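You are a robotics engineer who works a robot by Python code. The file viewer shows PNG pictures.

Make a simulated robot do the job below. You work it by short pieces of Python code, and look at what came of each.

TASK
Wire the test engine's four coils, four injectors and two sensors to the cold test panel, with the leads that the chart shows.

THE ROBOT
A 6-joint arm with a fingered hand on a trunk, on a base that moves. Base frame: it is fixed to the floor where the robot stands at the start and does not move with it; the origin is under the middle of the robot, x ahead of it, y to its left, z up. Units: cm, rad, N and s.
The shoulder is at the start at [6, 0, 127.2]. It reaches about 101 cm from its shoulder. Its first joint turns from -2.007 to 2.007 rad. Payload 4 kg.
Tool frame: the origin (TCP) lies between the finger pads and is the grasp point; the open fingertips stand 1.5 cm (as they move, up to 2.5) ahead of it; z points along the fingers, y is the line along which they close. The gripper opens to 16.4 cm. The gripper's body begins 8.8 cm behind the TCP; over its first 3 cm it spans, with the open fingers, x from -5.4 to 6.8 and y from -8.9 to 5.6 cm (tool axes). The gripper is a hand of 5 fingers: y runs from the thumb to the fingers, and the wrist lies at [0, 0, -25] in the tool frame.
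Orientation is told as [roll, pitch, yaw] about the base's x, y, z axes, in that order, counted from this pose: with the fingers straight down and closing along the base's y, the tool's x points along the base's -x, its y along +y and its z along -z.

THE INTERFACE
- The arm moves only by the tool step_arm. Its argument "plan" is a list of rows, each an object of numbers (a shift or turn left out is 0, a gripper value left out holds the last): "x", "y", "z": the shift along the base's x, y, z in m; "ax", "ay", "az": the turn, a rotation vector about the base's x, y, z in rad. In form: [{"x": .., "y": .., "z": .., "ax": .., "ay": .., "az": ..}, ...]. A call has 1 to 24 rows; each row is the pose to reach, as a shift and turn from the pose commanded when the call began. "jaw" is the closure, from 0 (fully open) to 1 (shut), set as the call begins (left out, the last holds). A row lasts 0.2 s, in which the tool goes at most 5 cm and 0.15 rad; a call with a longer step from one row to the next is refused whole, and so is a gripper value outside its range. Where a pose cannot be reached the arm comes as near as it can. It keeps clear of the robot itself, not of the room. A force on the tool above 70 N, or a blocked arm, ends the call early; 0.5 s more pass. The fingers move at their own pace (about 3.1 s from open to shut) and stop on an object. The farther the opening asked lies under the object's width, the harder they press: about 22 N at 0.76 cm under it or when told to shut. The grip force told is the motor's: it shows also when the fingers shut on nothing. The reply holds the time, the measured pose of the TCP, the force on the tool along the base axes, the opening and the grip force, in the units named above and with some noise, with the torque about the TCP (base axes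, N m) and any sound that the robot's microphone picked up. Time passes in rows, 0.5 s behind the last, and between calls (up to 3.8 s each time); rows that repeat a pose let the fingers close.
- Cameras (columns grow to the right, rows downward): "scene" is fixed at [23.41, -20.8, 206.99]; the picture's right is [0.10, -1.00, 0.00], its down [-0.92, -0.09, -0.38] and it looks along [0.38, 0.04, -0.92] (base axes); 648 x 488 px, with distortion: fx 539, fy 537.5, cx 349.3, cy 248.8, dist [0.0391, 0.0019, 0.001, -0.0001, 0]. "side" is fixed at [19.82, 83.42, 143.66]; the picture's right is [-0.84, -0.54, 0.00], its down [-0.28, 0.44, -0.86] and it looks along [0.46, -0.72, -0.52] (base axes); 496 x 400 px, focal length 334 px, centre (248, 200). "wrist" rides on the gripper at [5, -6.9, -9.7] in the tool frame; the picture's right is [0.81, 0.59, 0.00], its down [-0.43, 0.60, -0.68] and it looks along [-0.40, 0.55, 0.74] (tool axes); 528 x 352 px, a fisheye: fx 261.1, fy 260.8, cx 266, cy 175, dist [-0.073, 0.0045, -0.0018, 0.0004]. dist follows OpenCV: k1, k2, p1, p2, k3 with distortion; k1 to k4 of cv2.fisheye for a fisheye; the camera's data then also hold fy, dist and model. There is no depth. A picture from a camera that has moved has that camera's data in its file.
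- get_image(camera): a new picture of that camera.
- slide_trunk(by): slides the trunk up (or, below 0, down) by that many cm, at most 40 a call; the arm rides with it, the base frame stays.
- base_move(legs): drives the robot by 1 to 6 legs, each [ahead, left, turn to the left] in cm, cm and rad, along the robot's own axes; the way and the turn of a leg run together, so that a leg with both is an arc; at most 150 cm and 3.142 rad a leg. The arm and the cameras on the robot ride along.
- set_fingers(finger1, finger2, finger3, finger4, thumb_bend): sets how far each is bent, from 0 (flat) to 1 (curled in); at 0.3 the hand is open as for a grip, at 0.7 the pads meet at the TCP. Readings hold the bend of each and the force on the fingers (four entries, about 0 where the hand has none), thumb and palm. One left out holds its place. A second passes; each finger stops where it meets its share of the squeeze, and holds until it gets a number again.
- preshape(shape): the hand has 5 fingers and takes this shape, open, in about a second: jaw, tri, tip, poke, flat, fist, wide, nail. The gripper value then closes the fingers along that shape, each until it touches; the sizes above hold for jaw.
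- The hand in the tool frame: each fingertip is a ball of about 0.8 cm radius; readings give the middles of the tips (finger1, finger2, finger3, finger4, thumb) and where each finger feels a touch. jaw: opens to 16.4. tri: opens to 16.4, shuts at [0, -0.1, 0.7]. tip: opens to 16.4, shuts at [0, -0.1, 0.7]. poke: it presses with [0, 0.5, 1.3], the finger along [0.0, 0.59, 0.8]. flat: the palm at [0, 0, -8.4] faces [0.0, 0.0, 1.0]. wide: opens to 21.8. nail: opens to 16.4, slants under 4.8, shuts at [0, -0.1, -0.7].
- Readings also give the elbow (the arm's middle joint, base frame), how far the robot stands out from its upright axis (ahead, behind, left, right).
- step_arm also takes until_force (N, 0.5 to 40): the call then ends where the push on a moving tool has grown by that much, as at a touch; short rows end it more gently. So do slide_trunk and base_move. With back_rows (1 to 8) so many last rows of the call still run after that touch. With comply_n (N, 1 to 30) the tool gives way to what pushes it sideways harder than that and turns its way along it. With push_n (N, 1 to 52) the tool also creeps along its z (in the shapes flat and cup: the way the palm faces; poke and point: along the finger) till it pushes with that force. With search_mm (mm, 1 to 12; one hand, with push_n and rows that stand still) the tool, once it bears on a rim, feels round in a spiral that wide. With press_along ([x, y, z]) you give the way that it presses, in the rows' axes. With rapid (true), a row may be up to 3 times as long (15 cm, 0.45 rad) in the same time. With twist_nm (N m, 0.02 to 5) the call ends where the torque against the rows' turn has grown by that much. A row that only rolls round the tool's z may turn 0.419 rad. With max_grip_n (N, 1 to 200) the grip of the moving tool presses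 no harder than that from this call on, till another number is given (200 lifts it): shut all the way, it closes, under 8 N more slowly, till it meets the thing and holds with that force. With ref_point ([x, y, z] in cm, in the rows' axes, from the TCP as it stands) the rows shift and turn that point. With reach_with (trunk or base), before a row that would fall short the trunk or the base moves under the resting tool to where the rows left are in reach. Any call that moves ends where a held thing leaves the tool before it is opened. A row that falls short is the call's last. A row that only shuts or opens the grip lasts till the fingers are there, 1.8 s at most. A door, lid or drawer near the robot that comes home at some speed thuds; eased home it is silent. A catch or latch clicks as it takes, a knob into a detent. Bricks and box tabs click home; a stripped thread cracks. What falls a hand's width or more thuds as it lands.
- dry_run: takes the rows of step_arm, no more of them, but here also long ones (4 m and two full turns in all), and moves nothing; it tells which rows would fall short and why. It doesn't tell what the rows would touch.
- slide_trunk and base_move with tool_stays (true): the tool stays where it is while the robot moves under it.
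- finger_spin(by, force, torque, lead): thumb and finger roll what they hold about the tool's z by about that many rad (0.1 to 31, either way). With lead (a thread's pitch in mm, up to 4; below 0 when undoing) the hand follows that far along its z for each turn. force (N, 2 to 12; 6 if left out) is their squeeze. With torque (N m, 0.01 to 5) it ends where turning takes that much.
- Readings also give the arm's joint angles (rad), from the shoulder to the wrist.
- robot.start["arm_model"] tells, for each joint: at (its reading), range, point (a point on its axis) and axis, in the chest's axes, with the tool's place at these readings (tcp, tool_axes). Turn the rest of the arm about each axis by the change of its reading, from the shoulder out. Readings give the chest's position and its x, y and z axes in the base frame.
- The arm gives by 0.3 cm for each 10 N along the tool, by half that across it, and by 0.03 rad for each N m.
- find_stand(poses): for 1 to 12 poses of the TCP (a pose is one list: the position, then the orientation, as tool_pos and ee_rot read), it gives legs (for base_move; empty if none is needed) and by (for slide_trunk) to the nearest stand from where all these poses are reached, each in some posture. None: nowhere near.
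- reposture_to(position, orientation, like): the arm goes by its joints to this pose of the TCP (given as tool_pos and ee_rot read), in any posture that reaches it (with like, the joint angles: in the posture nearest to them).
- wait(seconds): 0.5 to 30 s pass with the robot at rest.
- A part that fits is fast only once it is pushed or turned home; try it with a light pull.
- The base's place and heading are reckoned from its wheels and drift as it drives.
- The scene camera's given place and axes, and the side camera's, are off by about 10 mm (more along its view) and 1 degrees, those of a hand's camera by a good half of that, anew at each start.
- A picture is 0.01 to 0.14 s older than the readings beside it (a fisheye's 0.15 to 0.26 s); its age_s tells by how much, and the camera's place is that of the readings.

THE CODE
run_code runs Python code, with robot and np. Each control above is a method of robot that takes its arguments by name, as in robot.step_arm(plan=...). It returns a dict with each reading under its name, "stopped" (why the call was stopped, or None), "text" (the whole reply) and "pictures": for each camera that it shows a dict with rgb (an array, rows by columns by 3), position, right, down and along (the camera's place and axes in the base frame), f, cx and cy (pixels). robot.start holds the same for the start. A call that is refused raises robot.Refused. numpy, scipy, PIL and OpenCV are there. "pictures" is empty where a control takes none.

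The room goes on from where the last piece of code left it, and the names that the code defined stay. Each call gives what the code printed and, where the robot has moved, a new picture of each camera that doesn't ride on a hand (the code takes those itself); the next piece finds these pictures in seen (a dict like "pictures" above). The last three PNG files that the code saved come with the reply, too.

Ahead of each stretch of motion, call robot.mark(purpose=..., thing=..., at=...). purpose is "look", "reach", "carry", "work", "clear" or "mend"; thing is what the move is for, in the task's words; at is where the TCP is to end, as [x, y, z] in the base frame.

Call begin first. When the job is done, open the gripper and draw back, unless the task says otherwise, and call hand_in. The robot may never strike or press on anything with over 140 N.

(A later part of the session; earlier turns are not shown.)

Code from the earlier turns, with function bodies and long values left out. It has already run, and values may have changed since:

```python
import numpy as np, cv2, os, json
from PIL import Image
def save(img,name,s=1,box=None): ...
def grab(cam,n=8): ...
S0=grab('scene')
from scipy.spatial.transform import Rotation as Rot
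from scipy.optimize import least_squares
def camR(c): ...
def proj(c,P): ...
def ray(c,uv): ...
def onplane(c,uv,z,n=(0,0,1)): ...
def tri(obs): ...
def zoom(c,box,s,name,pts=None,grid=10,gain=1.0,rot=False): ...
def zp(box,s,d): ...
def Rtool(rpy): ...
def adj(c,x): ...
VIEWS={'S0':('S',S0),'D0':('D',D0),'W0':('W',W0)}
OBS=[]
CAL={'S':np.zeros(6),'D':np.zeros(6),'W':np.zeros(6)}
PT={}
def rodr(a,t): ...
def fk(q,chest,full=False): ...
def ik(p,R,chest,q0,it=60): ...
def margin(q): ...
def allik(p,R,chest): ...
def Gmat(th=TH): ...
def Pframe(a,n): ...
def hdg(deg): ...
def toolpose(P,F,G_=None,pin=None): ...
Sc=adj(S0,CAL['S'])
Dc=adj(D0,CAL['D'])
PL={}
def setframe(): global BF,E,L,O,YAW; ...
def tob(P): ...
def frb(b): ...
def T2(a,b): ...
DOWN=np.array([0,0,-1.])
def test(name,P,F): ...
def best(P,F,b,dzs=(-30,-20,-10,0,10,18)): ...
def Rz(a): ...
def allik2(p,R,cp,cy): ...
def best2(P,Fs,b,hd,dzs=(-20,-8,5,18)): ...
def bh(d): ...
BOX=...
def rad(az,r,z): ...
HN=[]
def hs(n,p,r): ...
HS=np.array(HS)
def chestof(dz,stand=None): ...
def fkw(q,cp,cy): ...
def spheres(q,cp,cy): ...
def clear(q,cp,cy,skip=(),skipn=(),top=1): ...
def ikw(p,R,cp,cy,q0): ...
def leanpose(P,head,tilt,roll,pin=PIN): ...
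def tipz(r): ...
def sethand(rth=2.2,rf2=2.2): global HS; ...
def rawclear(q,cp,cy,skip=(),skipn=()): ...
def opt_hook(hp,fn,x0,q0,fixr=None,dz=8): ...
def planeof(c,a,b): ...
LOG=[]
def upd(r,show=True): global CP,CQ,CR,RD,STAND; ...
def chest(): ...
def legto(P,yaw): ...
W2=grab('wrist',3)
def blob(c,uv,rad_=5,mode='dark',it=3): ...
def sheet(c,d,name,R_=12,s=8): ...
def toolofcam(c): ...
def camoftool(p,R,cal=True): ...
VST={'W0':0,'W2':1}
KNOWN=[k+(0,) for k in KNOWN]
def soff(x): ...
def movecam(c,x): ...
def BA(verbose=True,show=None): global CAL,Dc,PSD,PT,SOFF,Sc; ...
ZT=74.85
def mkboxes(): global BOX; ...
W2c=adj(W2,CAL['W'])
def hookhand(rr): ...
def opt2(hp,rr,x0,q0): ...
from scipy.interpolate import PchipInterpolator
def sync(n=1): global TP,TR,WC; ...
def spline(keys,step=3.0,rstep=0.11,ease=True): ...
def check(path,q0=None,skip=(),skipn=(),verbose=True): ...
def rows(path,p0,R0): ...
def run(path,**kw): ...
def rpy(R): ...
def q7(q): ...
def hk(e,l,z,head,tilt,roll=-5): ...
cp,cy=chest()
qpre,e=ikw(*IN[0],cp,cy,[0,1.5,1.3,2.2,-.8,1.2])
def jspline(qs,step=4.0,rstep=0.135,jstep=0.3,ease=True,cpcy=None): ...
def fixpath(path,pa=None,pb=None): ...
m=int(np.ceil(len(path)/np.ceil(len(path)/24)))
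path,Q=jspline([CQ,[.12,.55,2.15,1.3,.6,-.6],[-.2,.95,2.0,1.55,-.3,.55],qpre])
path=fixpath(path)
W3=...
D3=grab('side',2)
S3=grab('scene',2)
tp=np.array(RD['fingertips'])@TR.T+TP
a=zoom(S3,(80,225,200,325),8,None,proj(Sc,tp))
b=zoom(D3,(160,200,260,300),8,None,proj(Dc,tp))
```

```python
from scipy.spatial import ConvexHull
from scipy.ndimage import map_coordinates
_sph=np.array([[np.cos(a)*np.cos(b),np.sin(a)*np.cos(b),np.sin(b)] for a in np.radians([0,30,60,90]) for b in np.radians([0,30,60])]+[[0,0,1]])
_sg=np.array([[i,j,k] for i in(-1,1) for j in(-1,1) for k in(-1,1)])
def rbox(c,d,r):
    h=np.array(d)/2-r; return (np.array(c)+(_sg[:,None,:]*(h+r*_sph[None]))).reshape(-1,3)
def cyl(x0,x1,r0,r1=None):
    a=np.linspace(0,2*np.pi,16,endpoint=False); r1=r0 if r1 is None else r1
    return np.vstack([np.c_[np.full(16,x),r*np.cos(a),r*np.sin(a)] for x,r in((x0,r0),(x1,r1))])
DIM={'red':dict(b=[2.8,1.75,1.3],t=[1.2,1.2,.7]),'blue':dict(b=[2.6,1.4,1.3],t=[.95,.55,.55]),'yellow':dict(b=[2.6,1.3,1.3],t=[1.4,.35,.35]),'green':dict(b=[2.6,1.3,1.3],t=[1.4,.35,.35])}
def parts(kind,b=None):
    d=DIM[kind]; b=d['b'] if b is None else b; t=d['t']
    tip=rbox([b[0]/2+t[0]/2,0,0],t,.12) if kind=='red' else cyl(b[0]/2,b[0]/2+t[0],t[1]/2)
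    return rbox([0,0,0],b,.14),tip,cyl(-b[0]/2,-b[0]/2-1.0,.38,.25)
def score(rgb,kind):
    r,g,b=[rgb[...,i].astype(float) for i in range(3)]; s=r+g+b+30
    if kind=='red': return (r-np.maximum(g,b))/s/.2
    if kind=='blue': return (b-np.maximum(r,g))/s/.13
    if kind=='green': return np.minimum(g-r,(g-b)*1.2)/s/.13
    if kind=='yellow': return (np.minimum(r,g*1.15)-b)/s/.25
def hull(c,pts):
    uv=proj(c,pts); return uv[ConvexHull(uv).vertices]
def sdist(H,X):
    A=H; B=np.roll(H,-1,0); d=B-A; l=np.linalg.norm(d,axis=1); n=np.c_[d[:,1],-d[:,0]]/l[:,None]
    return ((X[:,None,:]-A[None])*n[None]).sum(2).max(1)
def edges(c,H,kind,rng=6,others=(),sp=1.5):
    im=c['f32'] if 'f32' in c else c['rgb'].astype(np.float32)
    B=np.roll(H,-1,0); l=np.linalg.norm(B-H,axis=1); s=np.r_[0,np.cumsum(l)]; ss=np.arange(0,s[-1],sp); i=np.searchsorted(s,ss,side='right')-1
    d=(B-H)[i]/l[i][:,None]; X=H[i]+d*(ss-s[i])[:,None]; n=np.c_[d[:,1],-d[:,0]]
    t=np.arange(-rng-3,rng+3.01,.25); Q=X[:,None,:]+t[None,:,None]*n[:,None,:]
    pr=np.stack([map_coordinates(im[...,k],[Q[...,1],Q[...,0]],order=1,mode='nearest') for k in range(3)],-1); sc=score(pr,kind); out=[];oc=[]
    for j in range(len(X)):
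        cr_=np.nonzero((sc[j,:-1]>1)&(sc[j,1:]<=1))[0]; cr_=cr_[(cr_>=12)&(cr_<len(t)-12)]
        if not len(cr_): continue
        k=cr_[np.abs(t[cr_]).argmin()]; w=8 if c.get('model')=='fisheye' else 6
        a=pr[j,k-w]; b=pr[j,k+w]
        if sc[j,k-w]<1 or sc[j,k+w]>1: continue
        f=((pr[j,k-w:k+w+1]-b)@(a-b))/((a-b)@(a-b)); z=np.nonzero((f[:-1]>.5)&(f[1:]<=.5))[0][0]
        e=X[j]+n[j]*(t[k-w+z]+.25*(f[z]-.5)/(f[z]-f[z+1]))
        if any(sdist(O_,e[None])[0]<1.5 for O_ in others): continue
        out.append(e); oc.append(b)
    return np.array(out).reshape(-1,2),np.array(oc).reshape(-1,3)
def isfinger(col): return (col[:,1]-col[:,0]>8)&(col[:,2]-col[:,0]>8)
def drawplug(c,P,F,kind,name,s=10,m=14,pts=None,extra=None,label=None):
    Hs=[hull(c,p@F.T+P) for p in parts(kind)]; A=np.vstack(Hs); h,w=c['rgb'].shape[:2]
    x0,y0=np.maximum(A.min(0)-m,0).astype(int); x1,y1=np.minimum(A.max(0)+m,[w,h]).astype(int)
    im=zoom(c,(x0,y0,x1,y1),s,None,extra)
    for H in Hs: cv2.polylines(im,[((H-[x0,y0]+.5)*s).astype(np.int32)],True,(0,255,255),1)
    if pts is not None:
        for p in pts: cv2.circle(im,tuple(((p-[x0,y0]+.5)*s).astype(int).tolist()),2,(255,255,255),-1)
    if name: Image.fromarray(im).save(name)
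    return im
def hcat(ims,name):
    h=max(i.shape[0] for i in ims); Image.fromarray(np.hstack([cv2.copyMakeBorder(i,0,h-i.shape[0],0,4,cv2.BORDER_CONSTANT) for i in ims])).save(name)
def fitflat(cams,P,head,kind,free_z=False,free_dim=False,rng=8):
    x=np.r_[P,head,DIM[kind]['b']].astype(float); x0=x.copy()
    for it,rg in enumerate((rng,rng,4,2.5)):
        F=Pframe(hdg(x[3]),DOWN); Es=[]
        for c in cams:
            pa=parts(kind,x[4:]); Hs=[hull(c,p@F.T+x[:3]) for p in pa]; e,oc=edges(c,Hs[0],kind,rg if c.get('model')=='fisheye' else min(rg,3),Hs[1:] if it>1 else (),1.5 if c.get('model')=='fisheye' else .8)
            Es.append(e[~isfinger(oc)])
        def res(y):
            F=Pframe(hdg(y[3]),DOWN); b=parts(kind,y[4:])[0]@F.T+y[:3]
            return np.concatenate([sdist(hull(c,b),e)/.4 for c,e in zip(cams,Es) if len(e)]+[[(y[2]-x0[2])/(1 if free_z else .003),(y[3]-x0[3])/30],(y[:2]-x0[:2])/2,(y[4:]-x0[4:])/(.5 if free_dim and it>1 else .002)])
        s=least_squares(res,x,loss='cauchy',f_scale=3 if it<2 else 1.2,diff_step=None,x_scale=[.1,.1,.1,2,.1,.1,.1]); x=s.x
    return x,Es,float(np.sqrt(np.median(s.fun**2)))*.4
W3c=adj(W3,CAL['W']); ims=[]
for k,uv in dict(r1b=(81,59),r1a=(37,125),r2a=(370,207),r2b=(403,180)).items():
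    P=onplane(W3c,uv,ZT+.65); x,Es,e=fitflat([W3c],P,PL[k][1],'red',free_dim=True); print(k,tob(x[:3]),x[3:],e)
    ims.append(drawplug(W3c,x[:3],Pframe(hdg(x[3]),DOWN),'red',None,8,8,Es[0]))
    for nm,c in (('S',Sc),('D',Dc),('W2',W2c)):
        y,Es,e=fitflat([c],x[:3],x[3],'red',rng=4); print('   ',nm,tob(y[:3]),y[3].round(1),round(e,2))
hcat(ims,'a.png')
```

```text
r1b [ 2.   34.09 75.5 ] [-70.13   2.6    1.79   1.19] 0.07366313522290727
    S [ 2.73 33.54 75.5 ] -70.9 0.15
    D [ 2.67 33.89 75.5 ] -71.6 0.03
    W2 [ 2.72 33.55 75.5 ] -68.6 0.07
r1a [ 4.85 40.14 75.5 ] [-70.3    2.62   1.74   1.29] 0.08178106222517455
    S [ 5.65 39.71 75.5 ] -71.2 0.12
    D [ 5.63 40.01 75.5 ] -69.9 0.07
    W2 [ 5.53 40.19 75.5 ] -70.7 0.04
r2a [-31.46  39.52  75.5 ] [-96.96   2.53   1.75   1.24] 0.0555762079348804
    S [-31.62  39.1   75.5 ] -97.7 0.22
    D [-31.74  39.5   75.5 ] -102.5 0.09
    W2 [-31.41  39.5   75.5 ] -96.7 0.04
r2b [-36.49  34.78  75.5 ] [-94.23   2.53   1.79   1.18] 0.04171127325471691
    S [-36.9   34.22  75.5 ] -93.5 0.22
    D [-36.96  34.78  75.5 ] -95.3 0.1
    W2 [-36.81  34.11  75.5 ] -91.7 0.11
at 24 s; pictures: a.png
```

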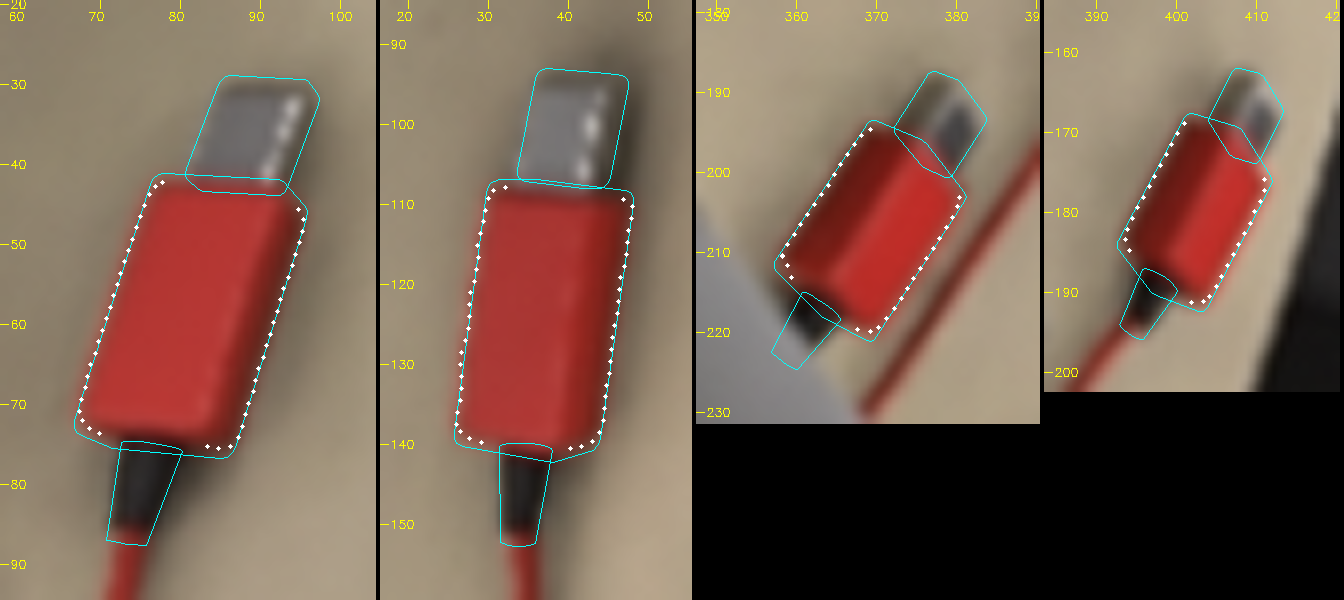

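```python
DIM['red']['b']=[2.6,1.8,1.2]
VIEWS['W3']=('W',W3); VST['W3']=1
OBS=[o for o in OBS if o[1] not in('r1a','r1b','r2a','r2b','ya','yb')]
g3=dict(r1b=(81,59),r1a=(37,125),r2a=(370,207),r2b=(403,180))
for k,uv in g3.items():
    x,Es,e=fitflat([W3c],onplane(W3c,uv,ZT+.6),PL[k][1],'red'); OBS.append(('W3',k,proj(W3c,x[:3])[0],.5))
    for nm,c in (('S0',Sc),('D0',Dc),('W2',W2c)):
        if nm=='W2' and k=='r1a': continue
        y,Es,e=fitflat([c],x[:3],x[3],'red',rng=4); OBS.append((nm,k,proj(c,y[:3])[0],.35))
for k in('ya','yb'):
    for nm,c in (('S0',Sc),('D0',Dc),('W2',W2c)):
        y,Es,e=fitflat([c],PT[k]*[1,1,0]+[0,0,ZT+.6],PL[k][1],'yellow',rng=4); OBS.append((nm,k,proj(c,y[:3])[0],.5)); print(k,nm,y,e)
# bolts and corners of the engine's foot plate
for v,uv in (('W3',zp((0,0),3,{0:(912,66)})[0]),('D0',zp((180,80),8,{0:(581,1360)})[0])): OBS.append((v,'bolt1',uv,.6))
for v,uv in (('W3',zp((0,0),3,{0:(1141,217)})[0]),('D0',zp((180,80),8,{0:(836,1415)})[0])): OBS.append((v,'bolt2',uv,.6))
for v,uv in (('W3',zp((0,0),3,{0:(731,91)})[0]),('D0',zp((180,80),8,{0:(470,1435)})[0])): OBS.append((v,'ebl',uv,.8))
for i,uv in zp((80,225),8,{4:(598,424),1:(557,565),0:(350,505)}).items(): KNOWN.append(('S0',tp[i],uv,.6,1))
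BA()
print({k:tob(PT[k]).round(2).tolist() for k in('r1a','r1b','r2a','r2b','ya','yb','ebl','bolt1')})
```

```text
ya S0 [ 49.36  34.62  75.45 -51.07   2.6    1.3    1.3 ] 0.24797681412707218
ya D0 [ 48.92  35.18  75.45 -46.87   2.6    1.3    1.3 ] 0.19186941037230246
ya W2 [ 49.59  34.48  75.45 -62.85   2.6    1.3    1.3 ] 0.1106036855910344
yb S0 [ 51.87  28.32  75.45 -50.45   2.6    1.3    1.3 ] 0.3185361549086246
yb D0 [ 52.02  28.28  75.45 -41.63   2.6    1.3    1.3 ] 0.13893909097370202
yb W2 [ 51.83  28.29  75.45 -51.36   2.6    1.3    1.3 ] 0.07904179351900238
S0 rms 0.13 []
S0 known [[-0.5, -1.7], [0.2, 2.2], [-1.1, 0.7], [-0.3, 0.4], [-0.2, -1.2], [0.0, -1.0]]
D0 rms 0.22 []
D0 known [[-0.3, 0.8], [-0.3, 0.9], [0.9, 0.6], [0.6, 0.6], [-0.2, -0.7]]
W0 rms 0.21 [('c3', [0.6, 0.2])]
W0 known [[-0.7, 3.6], [-0.0, 2.0], [0.9, -1.8]]
W2 rms 0.25 []
W3 rms 0.22 []
S [ 0.88 -0.78  0.63] [-0.13 -0.22 -0.27] sd [0.24 0.27 0.23] [0.14 0.12 0.18]
D [ 0.38 -0.23  0.05] [0.63 0.4  0.88] sd [0.38 0.2  0.18] [0.11 0.22 0.11]
W [ 0.47  0.13 -0.31] [ 0.28 -0.2  -0.51] sd [0.07 0.07 0.07] [0.08 0.11 0.2 ]
stands {0: [0.2277, 0.2064, 0.0018]} yaw 14.07
TEMP [ 75.39  18.24 105.  ] [0.09 0.08 0.09] [  0.    23.18 105.  ]
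CAM [ 86.66 -26.72 105.  ] [0.14 0.13 0.09] [  0.   -23.18 105.  ]
c1 [54.82  4.95 96.53] [0.05 0.06 0.08] [-23.18  15.28  96.53]
c4 [ 62.59 -25.88  96.53] [0.13 0.09 0.08] [-23.15 -16.51  96.53]
i1 [42.01  1.74 85.46] [0.07 0.08 0.1 ] [-36.39  15.29  85.46]
i4 [ 49.77 -29.08  85.46] [0.16 0.1  0.1 ] [-36.35 -16.5   85.46]
temp [49.1   9.02 96.18] [0.06 0.07 0.09] [-27.74  20.62  96.18]
cam [ 59.2  -31.36  96.17] [0.16 0.1  0.1 ] [-27.76 -21.    96.17]
fLfl [75.45 18.26 74.61] [0.21 0.19 0.22] [ 0.06 23.18 74.61]
r1b [75.01 29.35 75.12] [0.11 0.07 0.15] [ 2.33 34.04 75.12]
{'r1a': [5.32, 40.22, 74.99], 'r1b': [2.33, 34.04, 75.12], 'r2a': [-32.04, 39.58, 75.09], 'r2b': [-37.34, 34.69, 75.06], 'ya': [-21.68, 45.81, 74.9], 'yb': [-20.77, 38.87, 75.2], 'ebl': [-10.59, 27.21, 74.48], 'bolt1': [-14.42, 25.42, 77.9]}
at 24 s; pictures: none, as the robot has not moved
```

```python
ZT=74.5; mkboxes(); BOX['elugs']=([-31.5,-25,ZT],[-11.5,25,91])
W2c=adj(W2,CAL['W'])
lw=tob(onplane(W2c,list(zp((0,0),3,dict(a=(642,250),b=(625,270),c=(620,222),d=(570,209),e=(575,262))).values()),ZT+.2))
ls=tob(onplane(Sc,list(zp((160,140),6,dict(a=(516,640),b=(555,668),c=(600,550),d=(660,620),e=(525,660))).values()),ZT+.2))
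print(lw,ls,'post',tob(onplane(Sc,list(zp((160,140),6,dict(a=(362,587),b=(445,573))).values()),ZT+.15)))
pinH=hookhand(3.5); pinH=np.array([-.09,-3.53,.38])
for s_,p_ in dict(tip=(0,-.5),dip=(1.8,-1.7),pip=(3.4,-4.2),pp=(3.9,-6.7)).items(): HS[HN.index('f2'+s_),:3]=rad(54,*p_)
zin=ZT+.8+1.3
IN=[(TP,TR),hk(-4.5,24,zin+.8,-110,37),hk(-2.6,17.5,zin,-101,37),hk(-1.6,15,zin,-88,37),hk(1.0,12.6,zin,-79,37)]
pa=spline(IN[:2],3); pb=spline(IN[1:],1.0,.05)
m1=check(pa,skipn=('thtip',),skip=('table',)); m2=check(pb,m1[2],skipn=('thtip',),skip=('table',))
if m1[1][0]>1 and m2[1][0]>1:
    upd(robot.set_fingers(finger2=0.79))
    r=run(pa)
    print(r['bend'],r['fingertips'])
    W4=sync(2); zoom(W4,(0,0,528,352),3,'c.png',proj(adj(W4,CAL['W']),[PT[k] for k in PT]+[frb(x) for x in ls]+[frb([4.2,17.7,ZT]),frb([4.2,22,ZT])]),grid=20)
```

```text
[[-0.91 14.41 74.7 ]
 [ 1.5  14.86 74.7 ]
 [-1.23 11.21 74.7 ]
 [ 1.18  7.41 74.7 ]
 [ 4.34 11.35 74.7 ]] [[ 0.46 15.26 74.7 ]
 [-1.15 13.67 74.7 ]
 [ 4.26 11.19 74.7 ]
 [ 0.44  8.88 74.7 ]
 [-0.57 14.95 74.7 ]] post [[ 4.11 21.81 74.65]
 [ 4.22 18.12 74.65]]
rows 6 margin 0.52 dq 0.09 q end [-0.03  1.61  1.14  2.3  -0.86  1.3 ] min clear [(2.3, 'ebase', 'f2dip', 5), (2.6, 'ebase', 'f2tip', 4)] end (2.3, 'ebase', 'f2dip', 5)
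rows 17 margin 0.56 dq 0.07 q end [ 0.22  1.6   1.19  1.64 -0.59  1.2 ] min clear [(0.9, 'elugs', 'kn', 10), (0.9, 'elugs', 'kn', 11)] end (1.5, 'postL', 'cam', 16)
at 24 s; pictures: none, as the robot has not moved
```

```python
upd(robot.set_fingers(finger2=0.79))
r=run(pa)
print(r['bend'],r['fingertips'])
W4=sync(2); zoom(W4,(0,0,528,352),3,'c.png',proj(adj(W4,CAL['W']),[PT[k] for k in PT]+[frb(x) for x in ls]+[frb([4.2,18,ZT]),frb([4.2,22,ZT])]),grid=20)
```

```text
t=24.7 tcp [60.2  29.67 84.02] F [0.22, 0.01, -0.04] q [-0.28  1.35  1.51  2.35 -0.81  1.46] stop: None 
t=26.4 tcp [67.31 18.98 77.15] F [0.7, 0.0, 0.4] q [-0.03  1.6   1.16  2.3  -0.85  1.31] stop: None ["joints allow a turn about the tool's z of: [1.571, -4.189]"]
   err [-0.12 -0.19 -0.06] [ 0.07 -0.18  0.02] bench [-7.64 25.77 77.21]
[1.0, 0.76, 0.83, 0.87, 0.55] [[-2.07, 0.71, -5.06], [-0.12, -0.17, -0.2], [0.37, 0.25, -2.18], [1.19, -0.67, -2.5], [-0.09, -3.53, 0.38]]
at 26 s; pictures: scene, side, c.png
```

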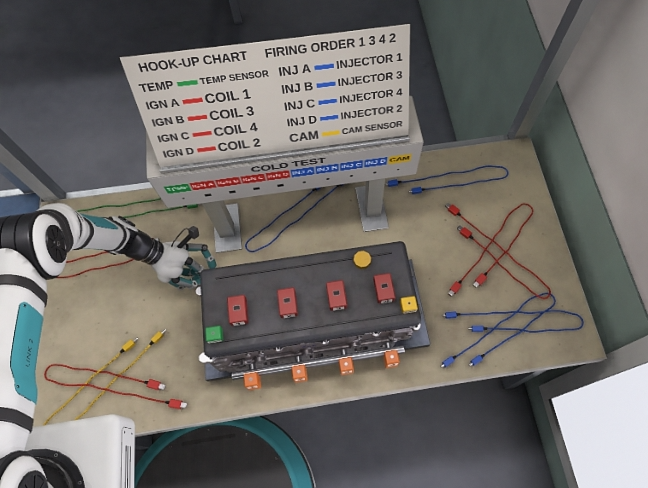

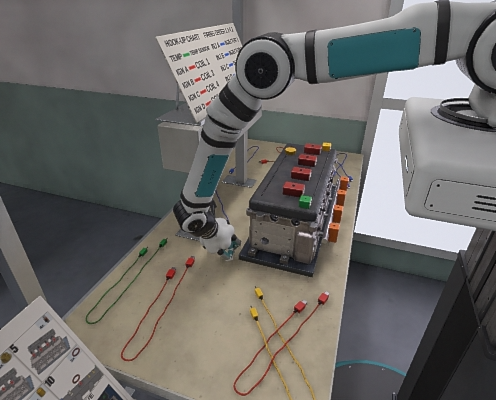

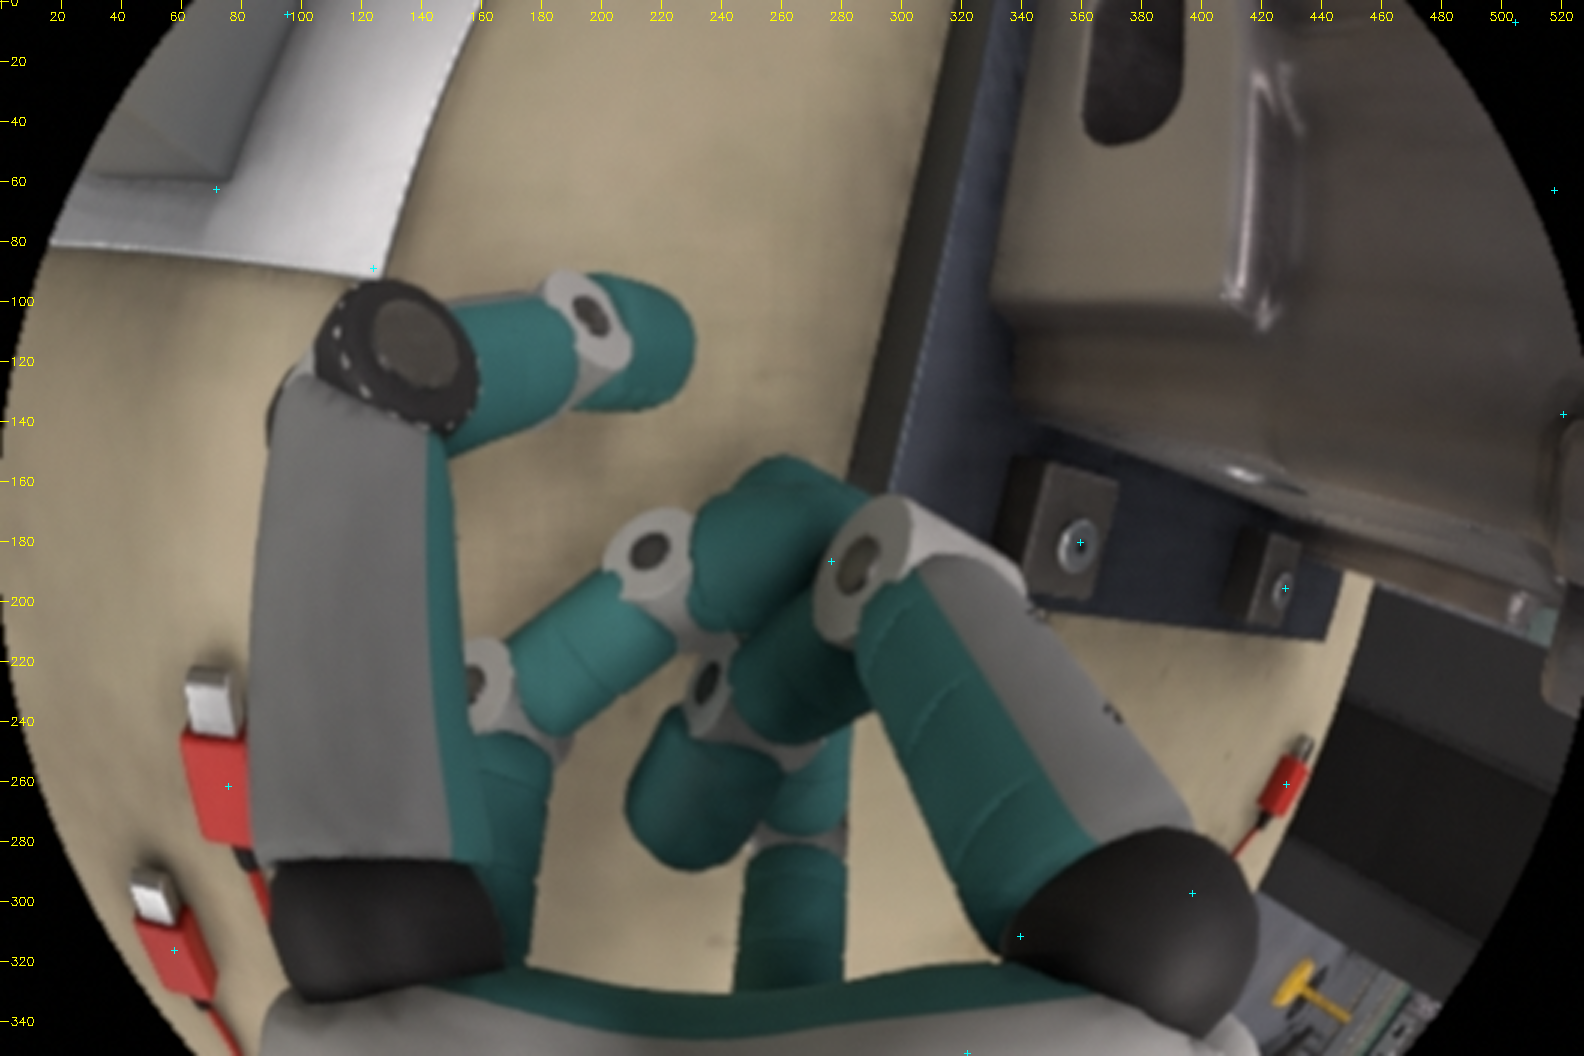

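```python
W4c=adj(W4,CAL['W'])
print('flange foot',tob(onplane(W4c,np.array([(992,300),(1022,30)])/3,ZT+1.7)),'plate edge',tob(onplane(W4c,np.array([(846,470),(950,5)])/3,ZT)),'foot corner',tob(onplane(W4c,np.array((380,278))/3,ZT+.15)))
VIEWS['W4']=('W',W4); VST['W4']=1
for k,uv in zp((0,0),3,dict(bolt1=(1079,546),bolt2=(1285,592),fLfl=(381,278))).items(): OBS.append(('W4',k,uv,1.0))
fl=tob(onplane(W4c,np.array((992,300))/3,ZT+1.7))
if fl[0]<-11.4:
    pb=spline([(TP,TR)]+IN[2:],1.0,.05); check(pb,skipn=('thtip',),skip=('table',))
    r=run(pb,until_force=5)
    W5=sync(2); zoom(W5,(0,0,528,352),3,'c.png',proj(adj(W5,CAL['W']),[frb(x) for x in ls]+[TP+TR@pinH-[0,0,2.1]]),grid=20)
    print(r['finger forces'],tob(TP+TR@pinH))
```

```text
flange foot [[-12.01  20.95  76.2 ]
 [-11.52  14.04  76.2 ]] plate edge [[-10.45  25.21  74.5 ]
 [-10.44  13.17  74.5 ]] foot corner [-0.16 23.35 74.65]
rows 17 margin 0.57 dq 0.07 q end [ 0.21  1.6   1.2   1.65 -0.59  1.21] min clear [(0.9, 'elugs', 'kn', 10), (0.9, 'elugs', 'kn', 11)] end (1.5, 'postL', 'cam', 16)
t=32.6 tcp [75.35  7.77 76.49] F [-0.7, 0.3, -0.1] q [ 0.21  1.6   1.2   1.65 -0.59  1.21] stop: None ["joints allow a turn about the tool's z of: [1.745, -4.189]"]
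   err [ 0.03  0.27 -0.08] [-0.2  -0.14 -0.25] bench [-2.46 12.98 76.4 ]
[0.0, 0.0, 0.1, 0.0, 0.1, 0.0] [ 1.09 12.84 76.53]
at 33 s; pictures: scene, side, c.png
```

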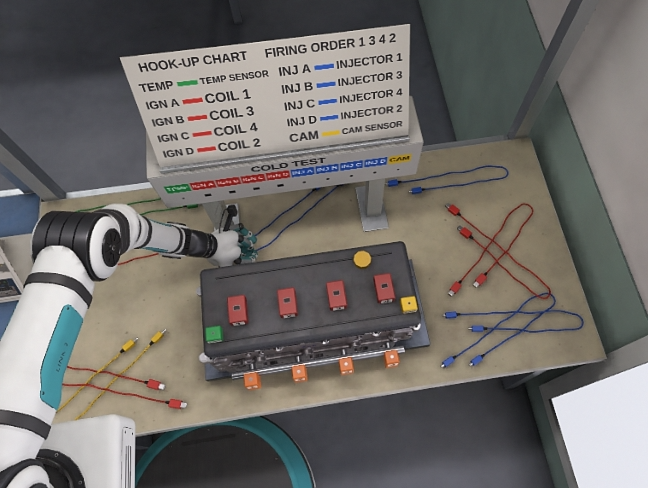

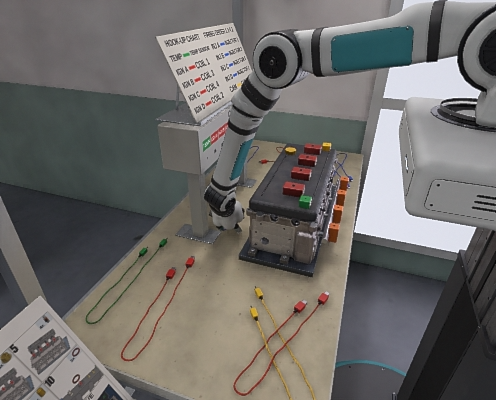

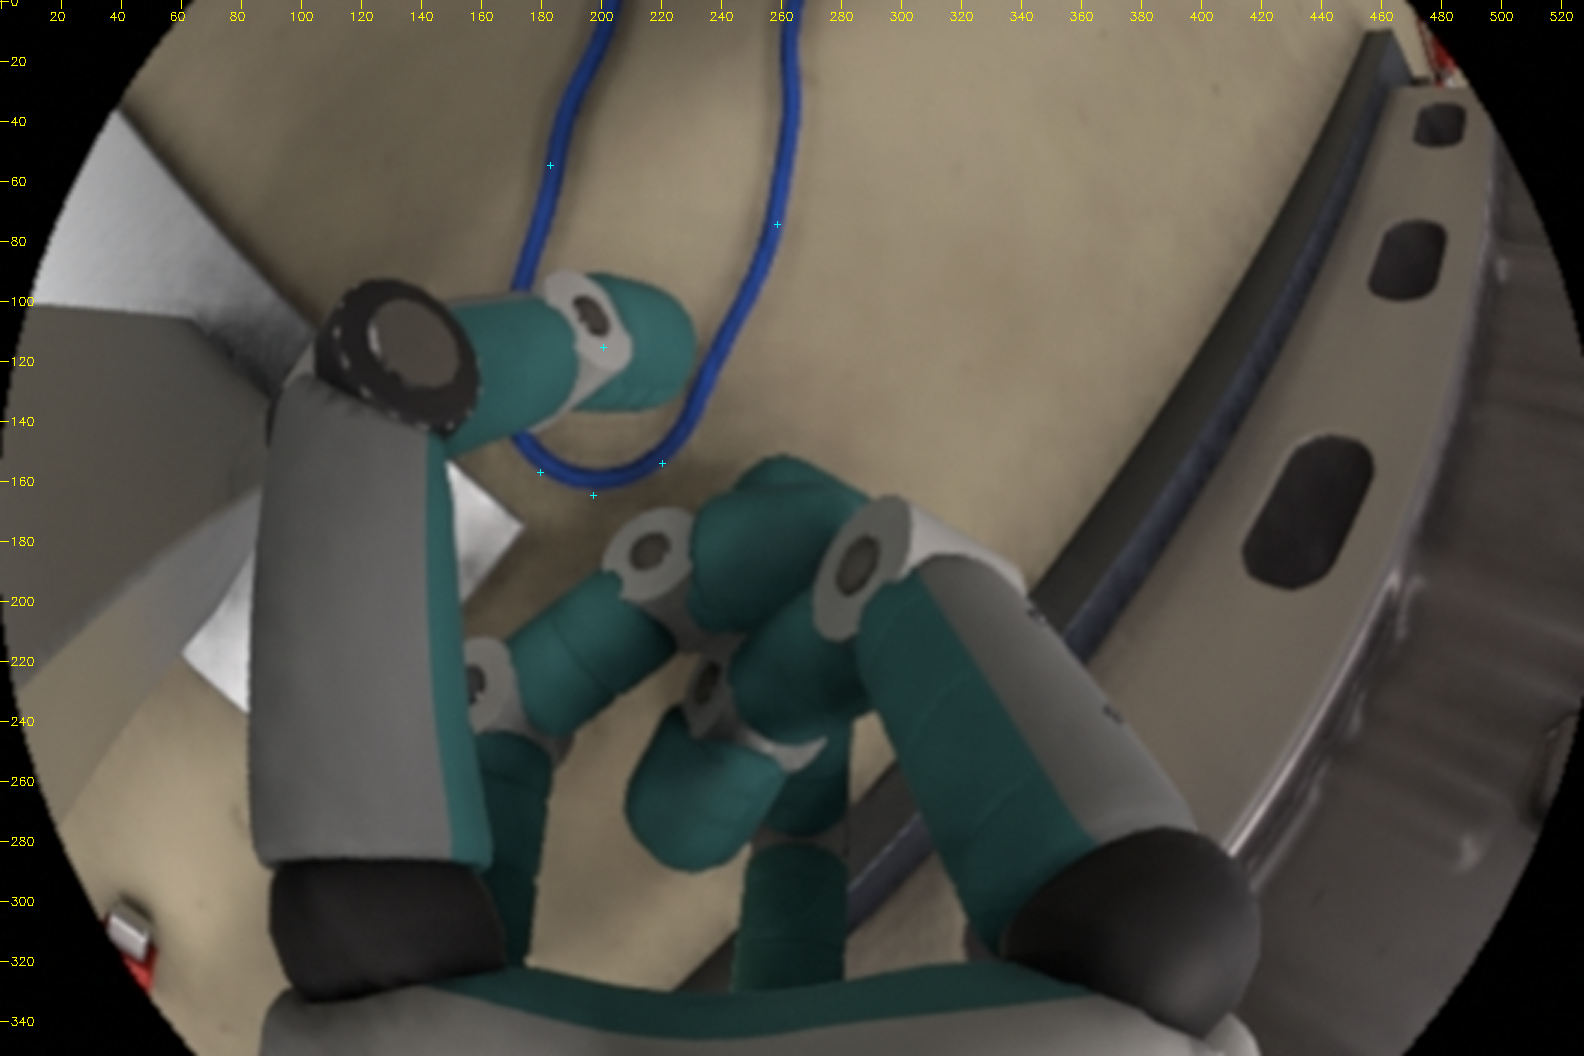

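```python
POSELOG=[]
def sync(n=1):
    global WC,TP,TR
    WC=grab('wrist',n); TP,TR=toolofcam(WC); POSELOG.append((RD['clock'],TP.copy(),TR.copy(),CP.copy(),CR.copy())); return WC
def line(d,n,R=None):
    return [(TP+np.array(d,float)*(i+1)/n,TR if R is None else R) for i in range(n)]
robot.mark(purpose='work',thing='blue lead under the panel',at=frb([-12,58,76]).round(1).tolist())
r=run(line(frb([0,-.2,-1.8])-O,9),until_force=2.0)
tips=np.array(r['fingertips']); print(r['text']); print('thumb',tob(TP+TR@tips[4]),tob(CP+CR@tips[4]), (tips@TR.T+TP)[:,2])
zoom(WC,(80,40,330,240),5,'c.png',grid=20)
```

```text
t=35.1 tcp [75.63  7.53 74.88] F [0.1, 0.5, 0.0] q [ 0.21  1.65  1.14  1.66 -0.59  1.19] stop: stopped in row 9: the force on the tool changed by as much as was asked; the commanded pose now lies on the row's line, as far along as the tool got ["joints allow a turn about the tool's z of: [1.745, -4.189]", "stopped in row 9: the force on the tool changed by as much as was asked; the commanded pose now lies on the row's line, as far along as the tool got"]
   err [ 0.1  -0.09  0.36] [0.04 0.04 0.13] bench [-2.38 12.67 74.96]
clock: 35.1
tool_pos: [75.63, 7.53, 74.88]
ee_rot: [-0.169, 0.63, 1.722]
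wrist_force: [0.1, 0.5, 0.0]
ft_torque: [-0.01, 0.01, -0.02]
grip_width: 5.45
grip_force: 0.1
shape: fingers
bend: [1.0, 0.76, 0.83, 0.87, 0.56]
finger forces: [0.0, 0.1, 0.0, 0.0, 0.0, 0.0]
fingertips: [[-2.07, 0.71, -5.06], [-0.04, -0.11, -0.22], [0.37, 0.25, -2.18], [1.19, -0.67, -2.5], [-0.04, -3.28, 0.26]]
joint angles: [0.209, 1.649, 0.0, 1.14, 1.663, -0.592, 1.194]
elbow: [51.35, 20.78, 131.35]
joints allow a turn about the tool's z of: [1.745, -4.189]
trunk travel left (down, up): [-90.9, 8.1]
robot x, y, heading: [10.53, 18.26, 0.238]
stands out: [68.2, 33.2, 30.8, 30.8]
chest position: [10.95, 18.25, 138.1]
chest axes: [[0.9718, 0.2359, -0.0021], [-0.2359, 0.9718, -0.0003], [0.0019, 0.0007, 1.0]]
stopped in row 9: the force on the tool changed by as much as was asked; the commanded pose now lies on the row's line, as far along as the tool got
thumb [ 0.9  12.57 75.18] [ 0.91 12.63 75.1 ] [77.68 75.13 76.88 77.75 75.18]
at 35 s; pictures: scene, side, c.png
```

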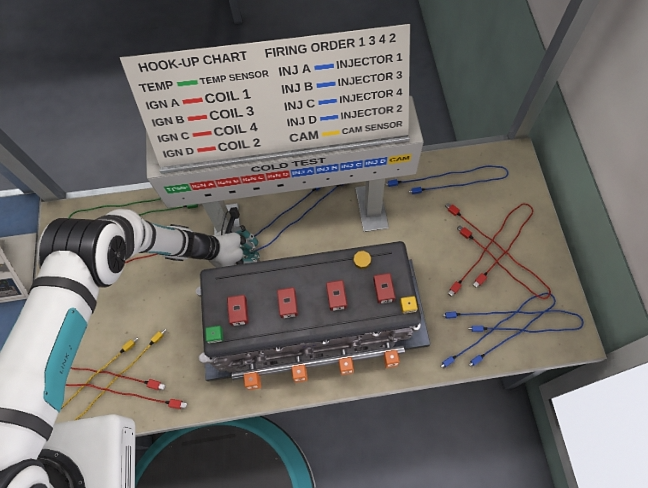

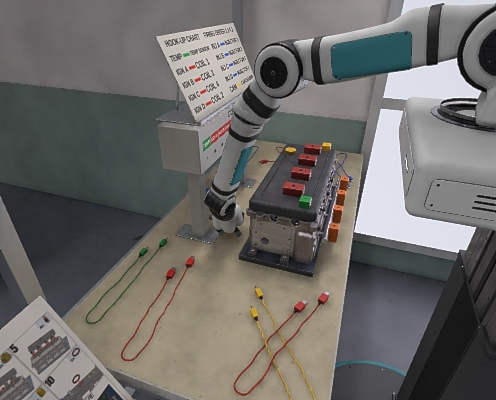

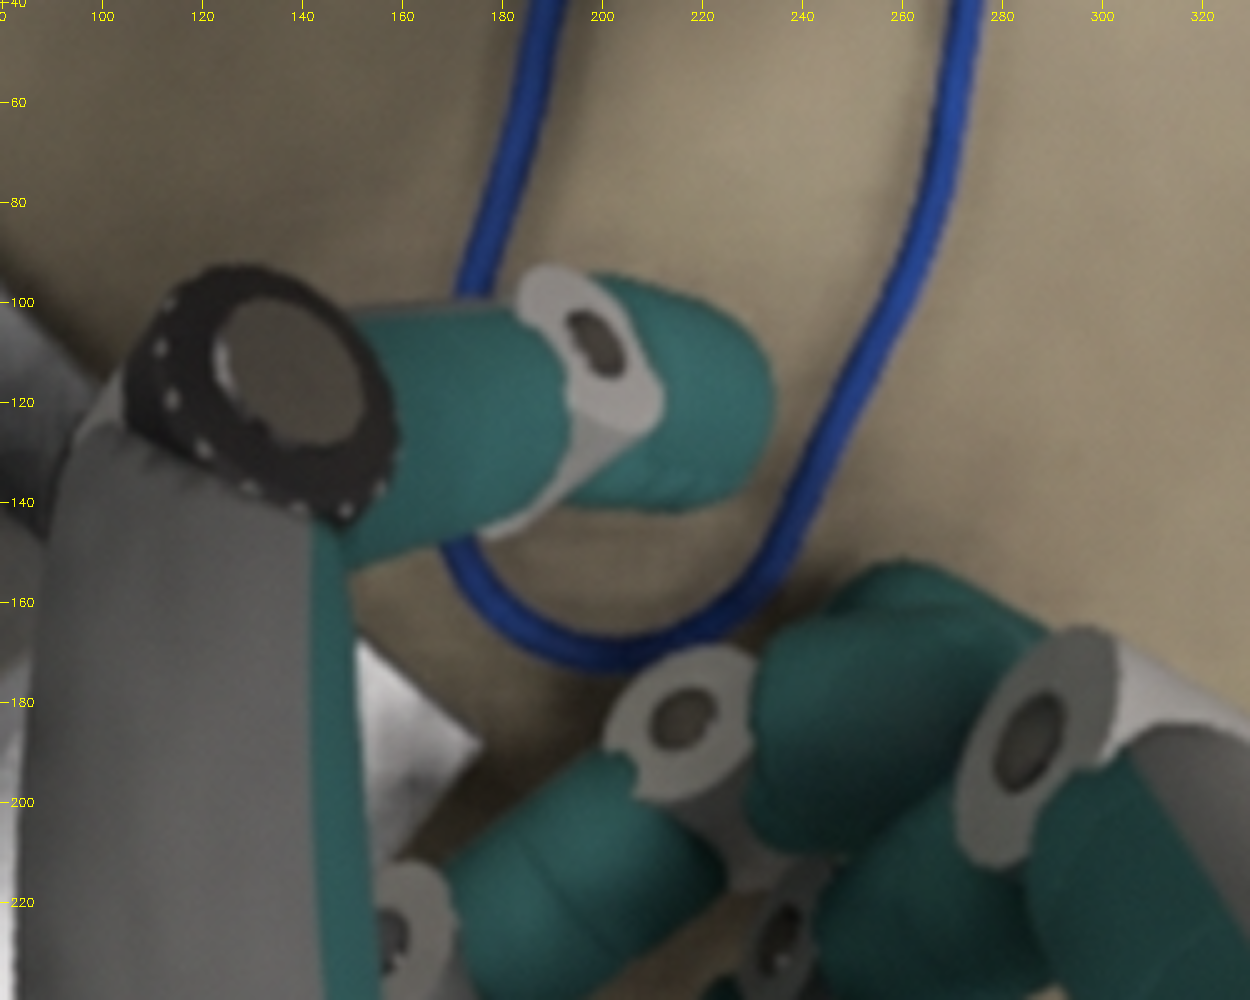

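```python
ZT=74.35; mkboxes(); BOX['elugs']=([-31.5,-25,ZT],[-11.5,25,91]); BOX['board']=([-3,69,ZT],[25,110,83]); BOX['board2']=([4,69,ZT],[25,110,97])
pinH=np.array([-.04,-3.28,.26]); zc=75.12
OUT=[(TP,TR),hk(-1.6,15,zc,-89,35,-7),hk(-2.6,17.5,zc,-102,35,-8),hk(-4.5,24,zc,-110,34,-8),hk(-6.5,30,zc,-106,32,-8)]
pb=spline(OUT,1.0,.05); m=check(pb,skipn=('thtip',),skip=('table',))
print([(p+R@pinH)[2].round(2) for p,R in pb])
if m[1][0]>.6:
    r=run(pb,until_force=10)
    tips=np.array(r['fingertips']); print(r['finger forces'],tips[[1,4]],(tips@TR.T+TP)[:,2])
    zoom(WC,(0,0,528,352),2.5,'c.png',grid=20)
```

```text
rows 23 margin 0.52 dq 0.07 q end [-0.11  1.59  1.25  2.31 -0.72  1.31] min clear [(0.7, 'ebase', 'f2dip', 16), (0.7, 'ebase', 'f2dip', 17)] end (3.7, 'ebase', 'f2tip', 22)
[np.float64(75.17), np.float64(75.15), np.float64(75.14), np.float64(75.12), np.float64(75.12), np.float64(75.11), np.float64(75.11), np.float64(75.12), np.float64(75.12), np.float64(75.12), np.float64(75.12), np.float64(75.13), np.float64(75.13), np.float64(75.13), np.float64(75.12), np.float64(75.12), np.float64(75.12), np.float64(75.11), np.float64(75.11), np.float64(75.12), np.float64(75.12), np.float64(75.12), np.float64(75.12)]
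t=43.8 tcp [64.08 23.95 75.01] F [0.6, -0.2, 0.8] q [-0.11  1.58  1.26  2.3  -0.72  1.31] stop: None ["joints allow a turn about the tool's z of: [1.571, -4.189]"]
   err [-0.14 -0.08 -0.07] [0.04 0.11 0.03] bench [-9.61 31.42 74.99]
[0.0, 0.0, 0.1, 0.0, 0.1, 0.0] [[-0.04 -0.11 -0.22]
 [-0.03 -2.81 -0.57]] [78.13 75.16 77.01 77.79 75.71]
at 44 s; pictures: scene, side, c.png
```

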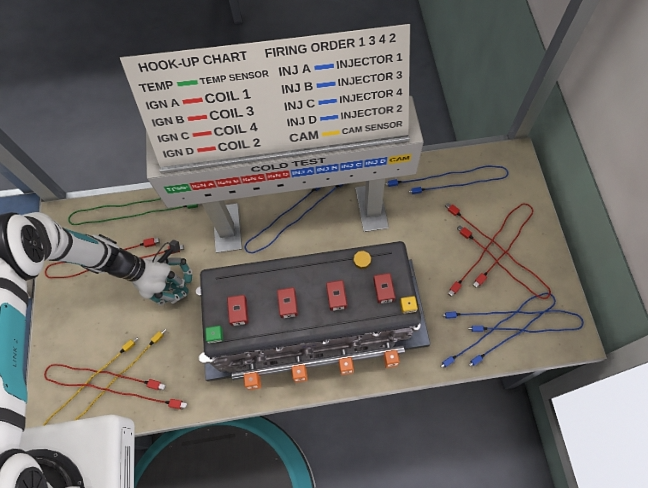

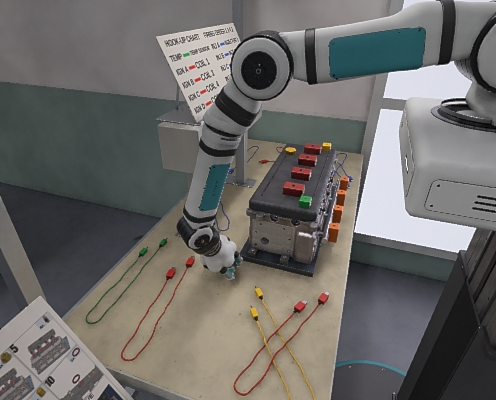

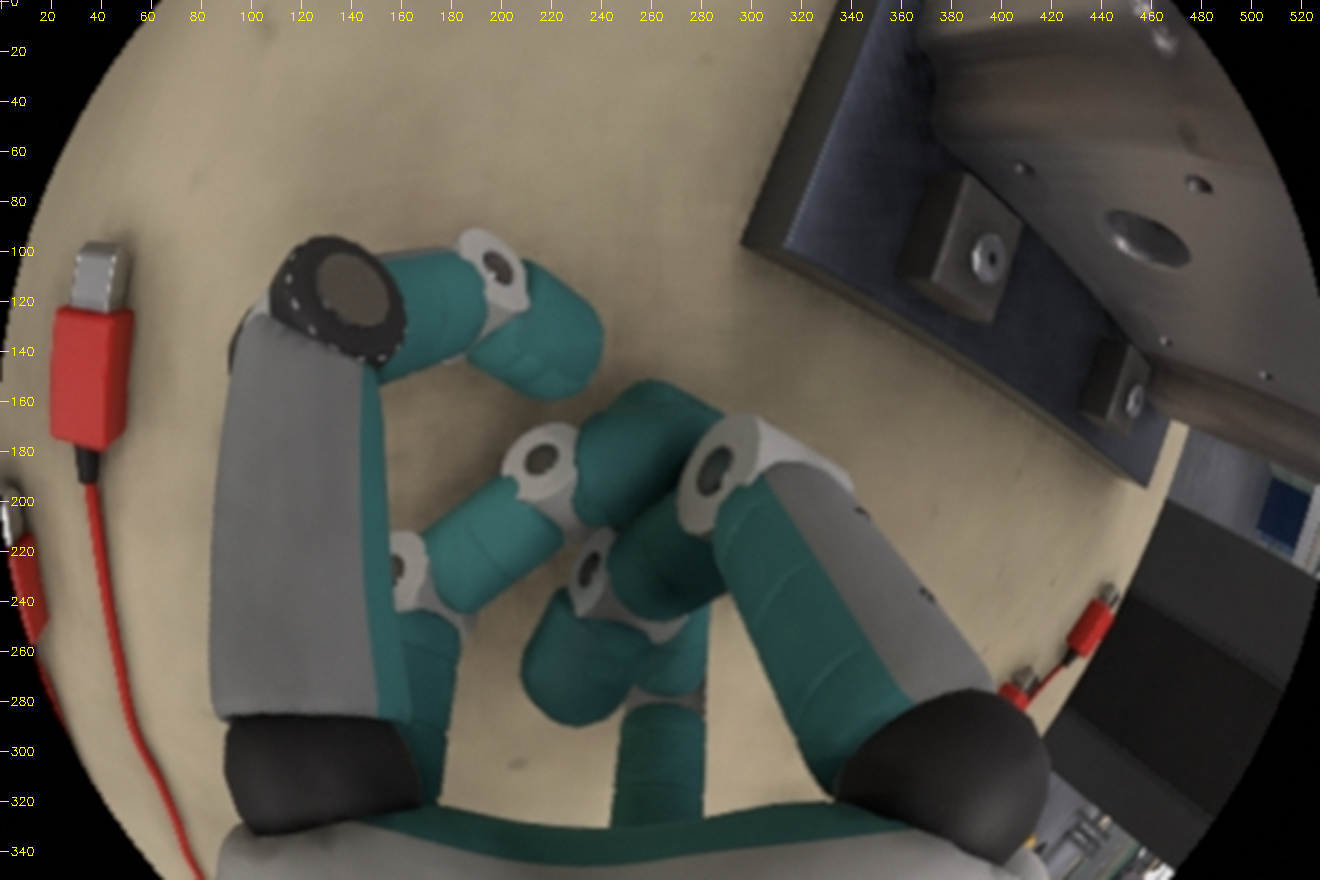

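```python
S5=grab('scene',4)
a=zoom(S0,(230,200,310,265),10,None); b=zoom(S5,(230,200,310,265),10,None)
d=np.clip(128+3*(S5['f32']-S0['f32']),0,255).astype(np.uint8)
hcat([a,b,zoom(d,(230,200,310,265),10,None)],'a.png')
for x in LOG[-3:]: print(x['bend'],x['fingertips'])
```

```text
[1.0, 0.76, 0.83, 0.87, 0.55] [[-2.07, 0.71, -5.06], [-0.12, -0.17, -0.2], [0.37, 0.25, -2.18], [1.19, -0.67, -2.5], [-0.09, -3.53, 0.38]]
[1.0, 0.76, 0.83, 0.87, 0.56] [[-2.07, 0.71, -5.06], [-0.04, -0.11, -0.22], [0.37, 0.25, -2.18], [1.19, -0.67, -2.5], [-0.04, -3.28, 0.26]]
[1.0, 0.76, 0.83, 0.87, 0.56] [[-2.07, 0.71, -5.06], [-0.04, -0.11, -0.22], [0.37, 0.25, -2.18], [1.19, -0.67, -2.5], [-0.03, -2.81, -0.57]]
at 44 s; pictures: none, as the robot has not moved
```

View /workdir/runs/start0/a.png

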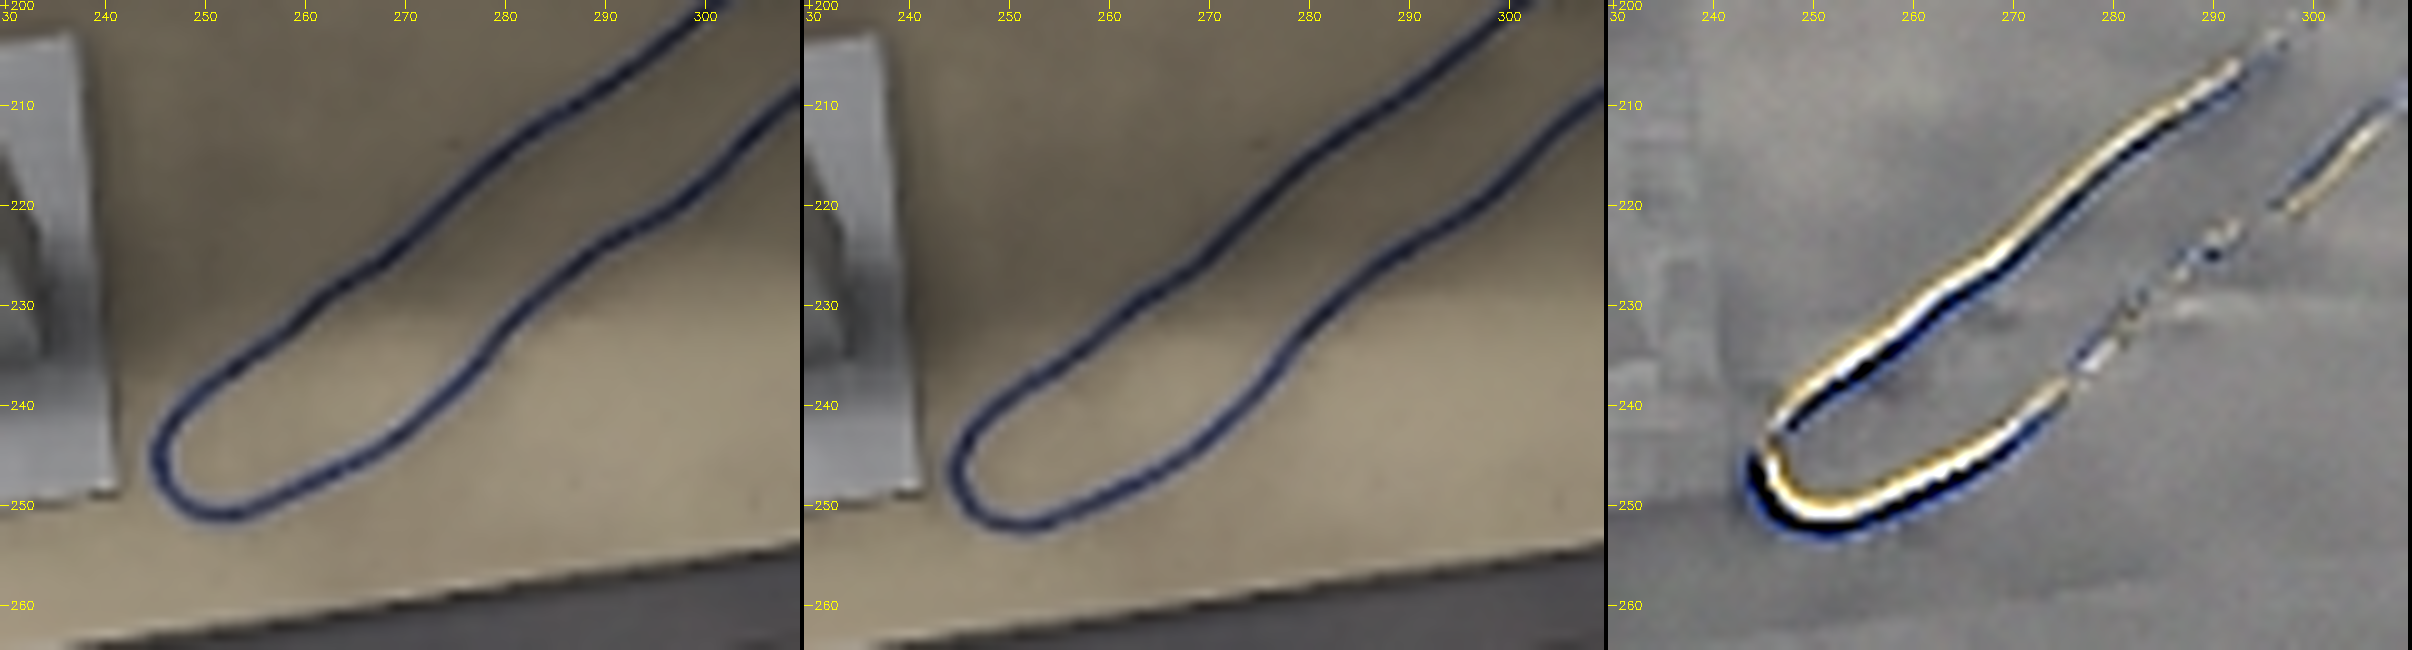

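```python
robot.mark(purpose='mend',thing='blue lead under the panel',at=frb([-2,13,75]).round(1).tolist())
r=upd(robot.set_fingers(finger2=0.60,thumb_bend=0.50)); print(r['bend'],r['fingertips'],r['finger forces'])
sync()
r=run([hk(-5.6,27.5,zc+1.0,-106,35,-5),hk(-4.6,25,zc+1.9,-106,37,-3)]); print(r['bend'],r['fingertips'],r['finger forces'])
zoom(WC,(0,0,528,352),2.5,'c.png',grid=20)
```

```text
t=45.0 tcp [64.07 23.94 75.  ] F [-0.09, 0.02, 0.05] q [-0.11  1.58  1.26  2.3  -0.72  1.31] stop: None 
[1.0, 0.65, 0.83, 0.87, 0.5] [[-2.07, 0.71, -5.06], [1.23, 1.63, 0.51], [0.39, 0.28, -2.12], [1.19, -0.67, -2.5], [-0.06, -3.97, 0.16]] [0.1, 0.0, 0.0, 0.0, 0.1, 0.0]
t=45.9 tcp [67.17 20.28 76.93] F [-4.9, 10.6, 1.7] q [-0.05  1.6   1.17  2.27 -0.83  1.35] stop: None ['touch: [-, [0.86, 3.13, 1.58], -, -, -]', "joints allow a turn about the tool's z of: [1.571, -4.363]"]
   err [-0.07  0.41  0.18] [ 0.16  0.09 -0.54] bench [-7.4  27.06 76.92]
[1.0, 0.59, 0.83, 0.87, 0.5] [[-2.07, 0.71, -5.06], [0.66, 3.32, 0.57], [0.39, 0.28, -2.12], [1.19, -0.67, -2.5], [0.0, -4.45, 0.46]] [0.0, 11.9, 0.0, 0.1, 0.1, 0.0]
at 46 s; pictures: scene, side, c.png
```

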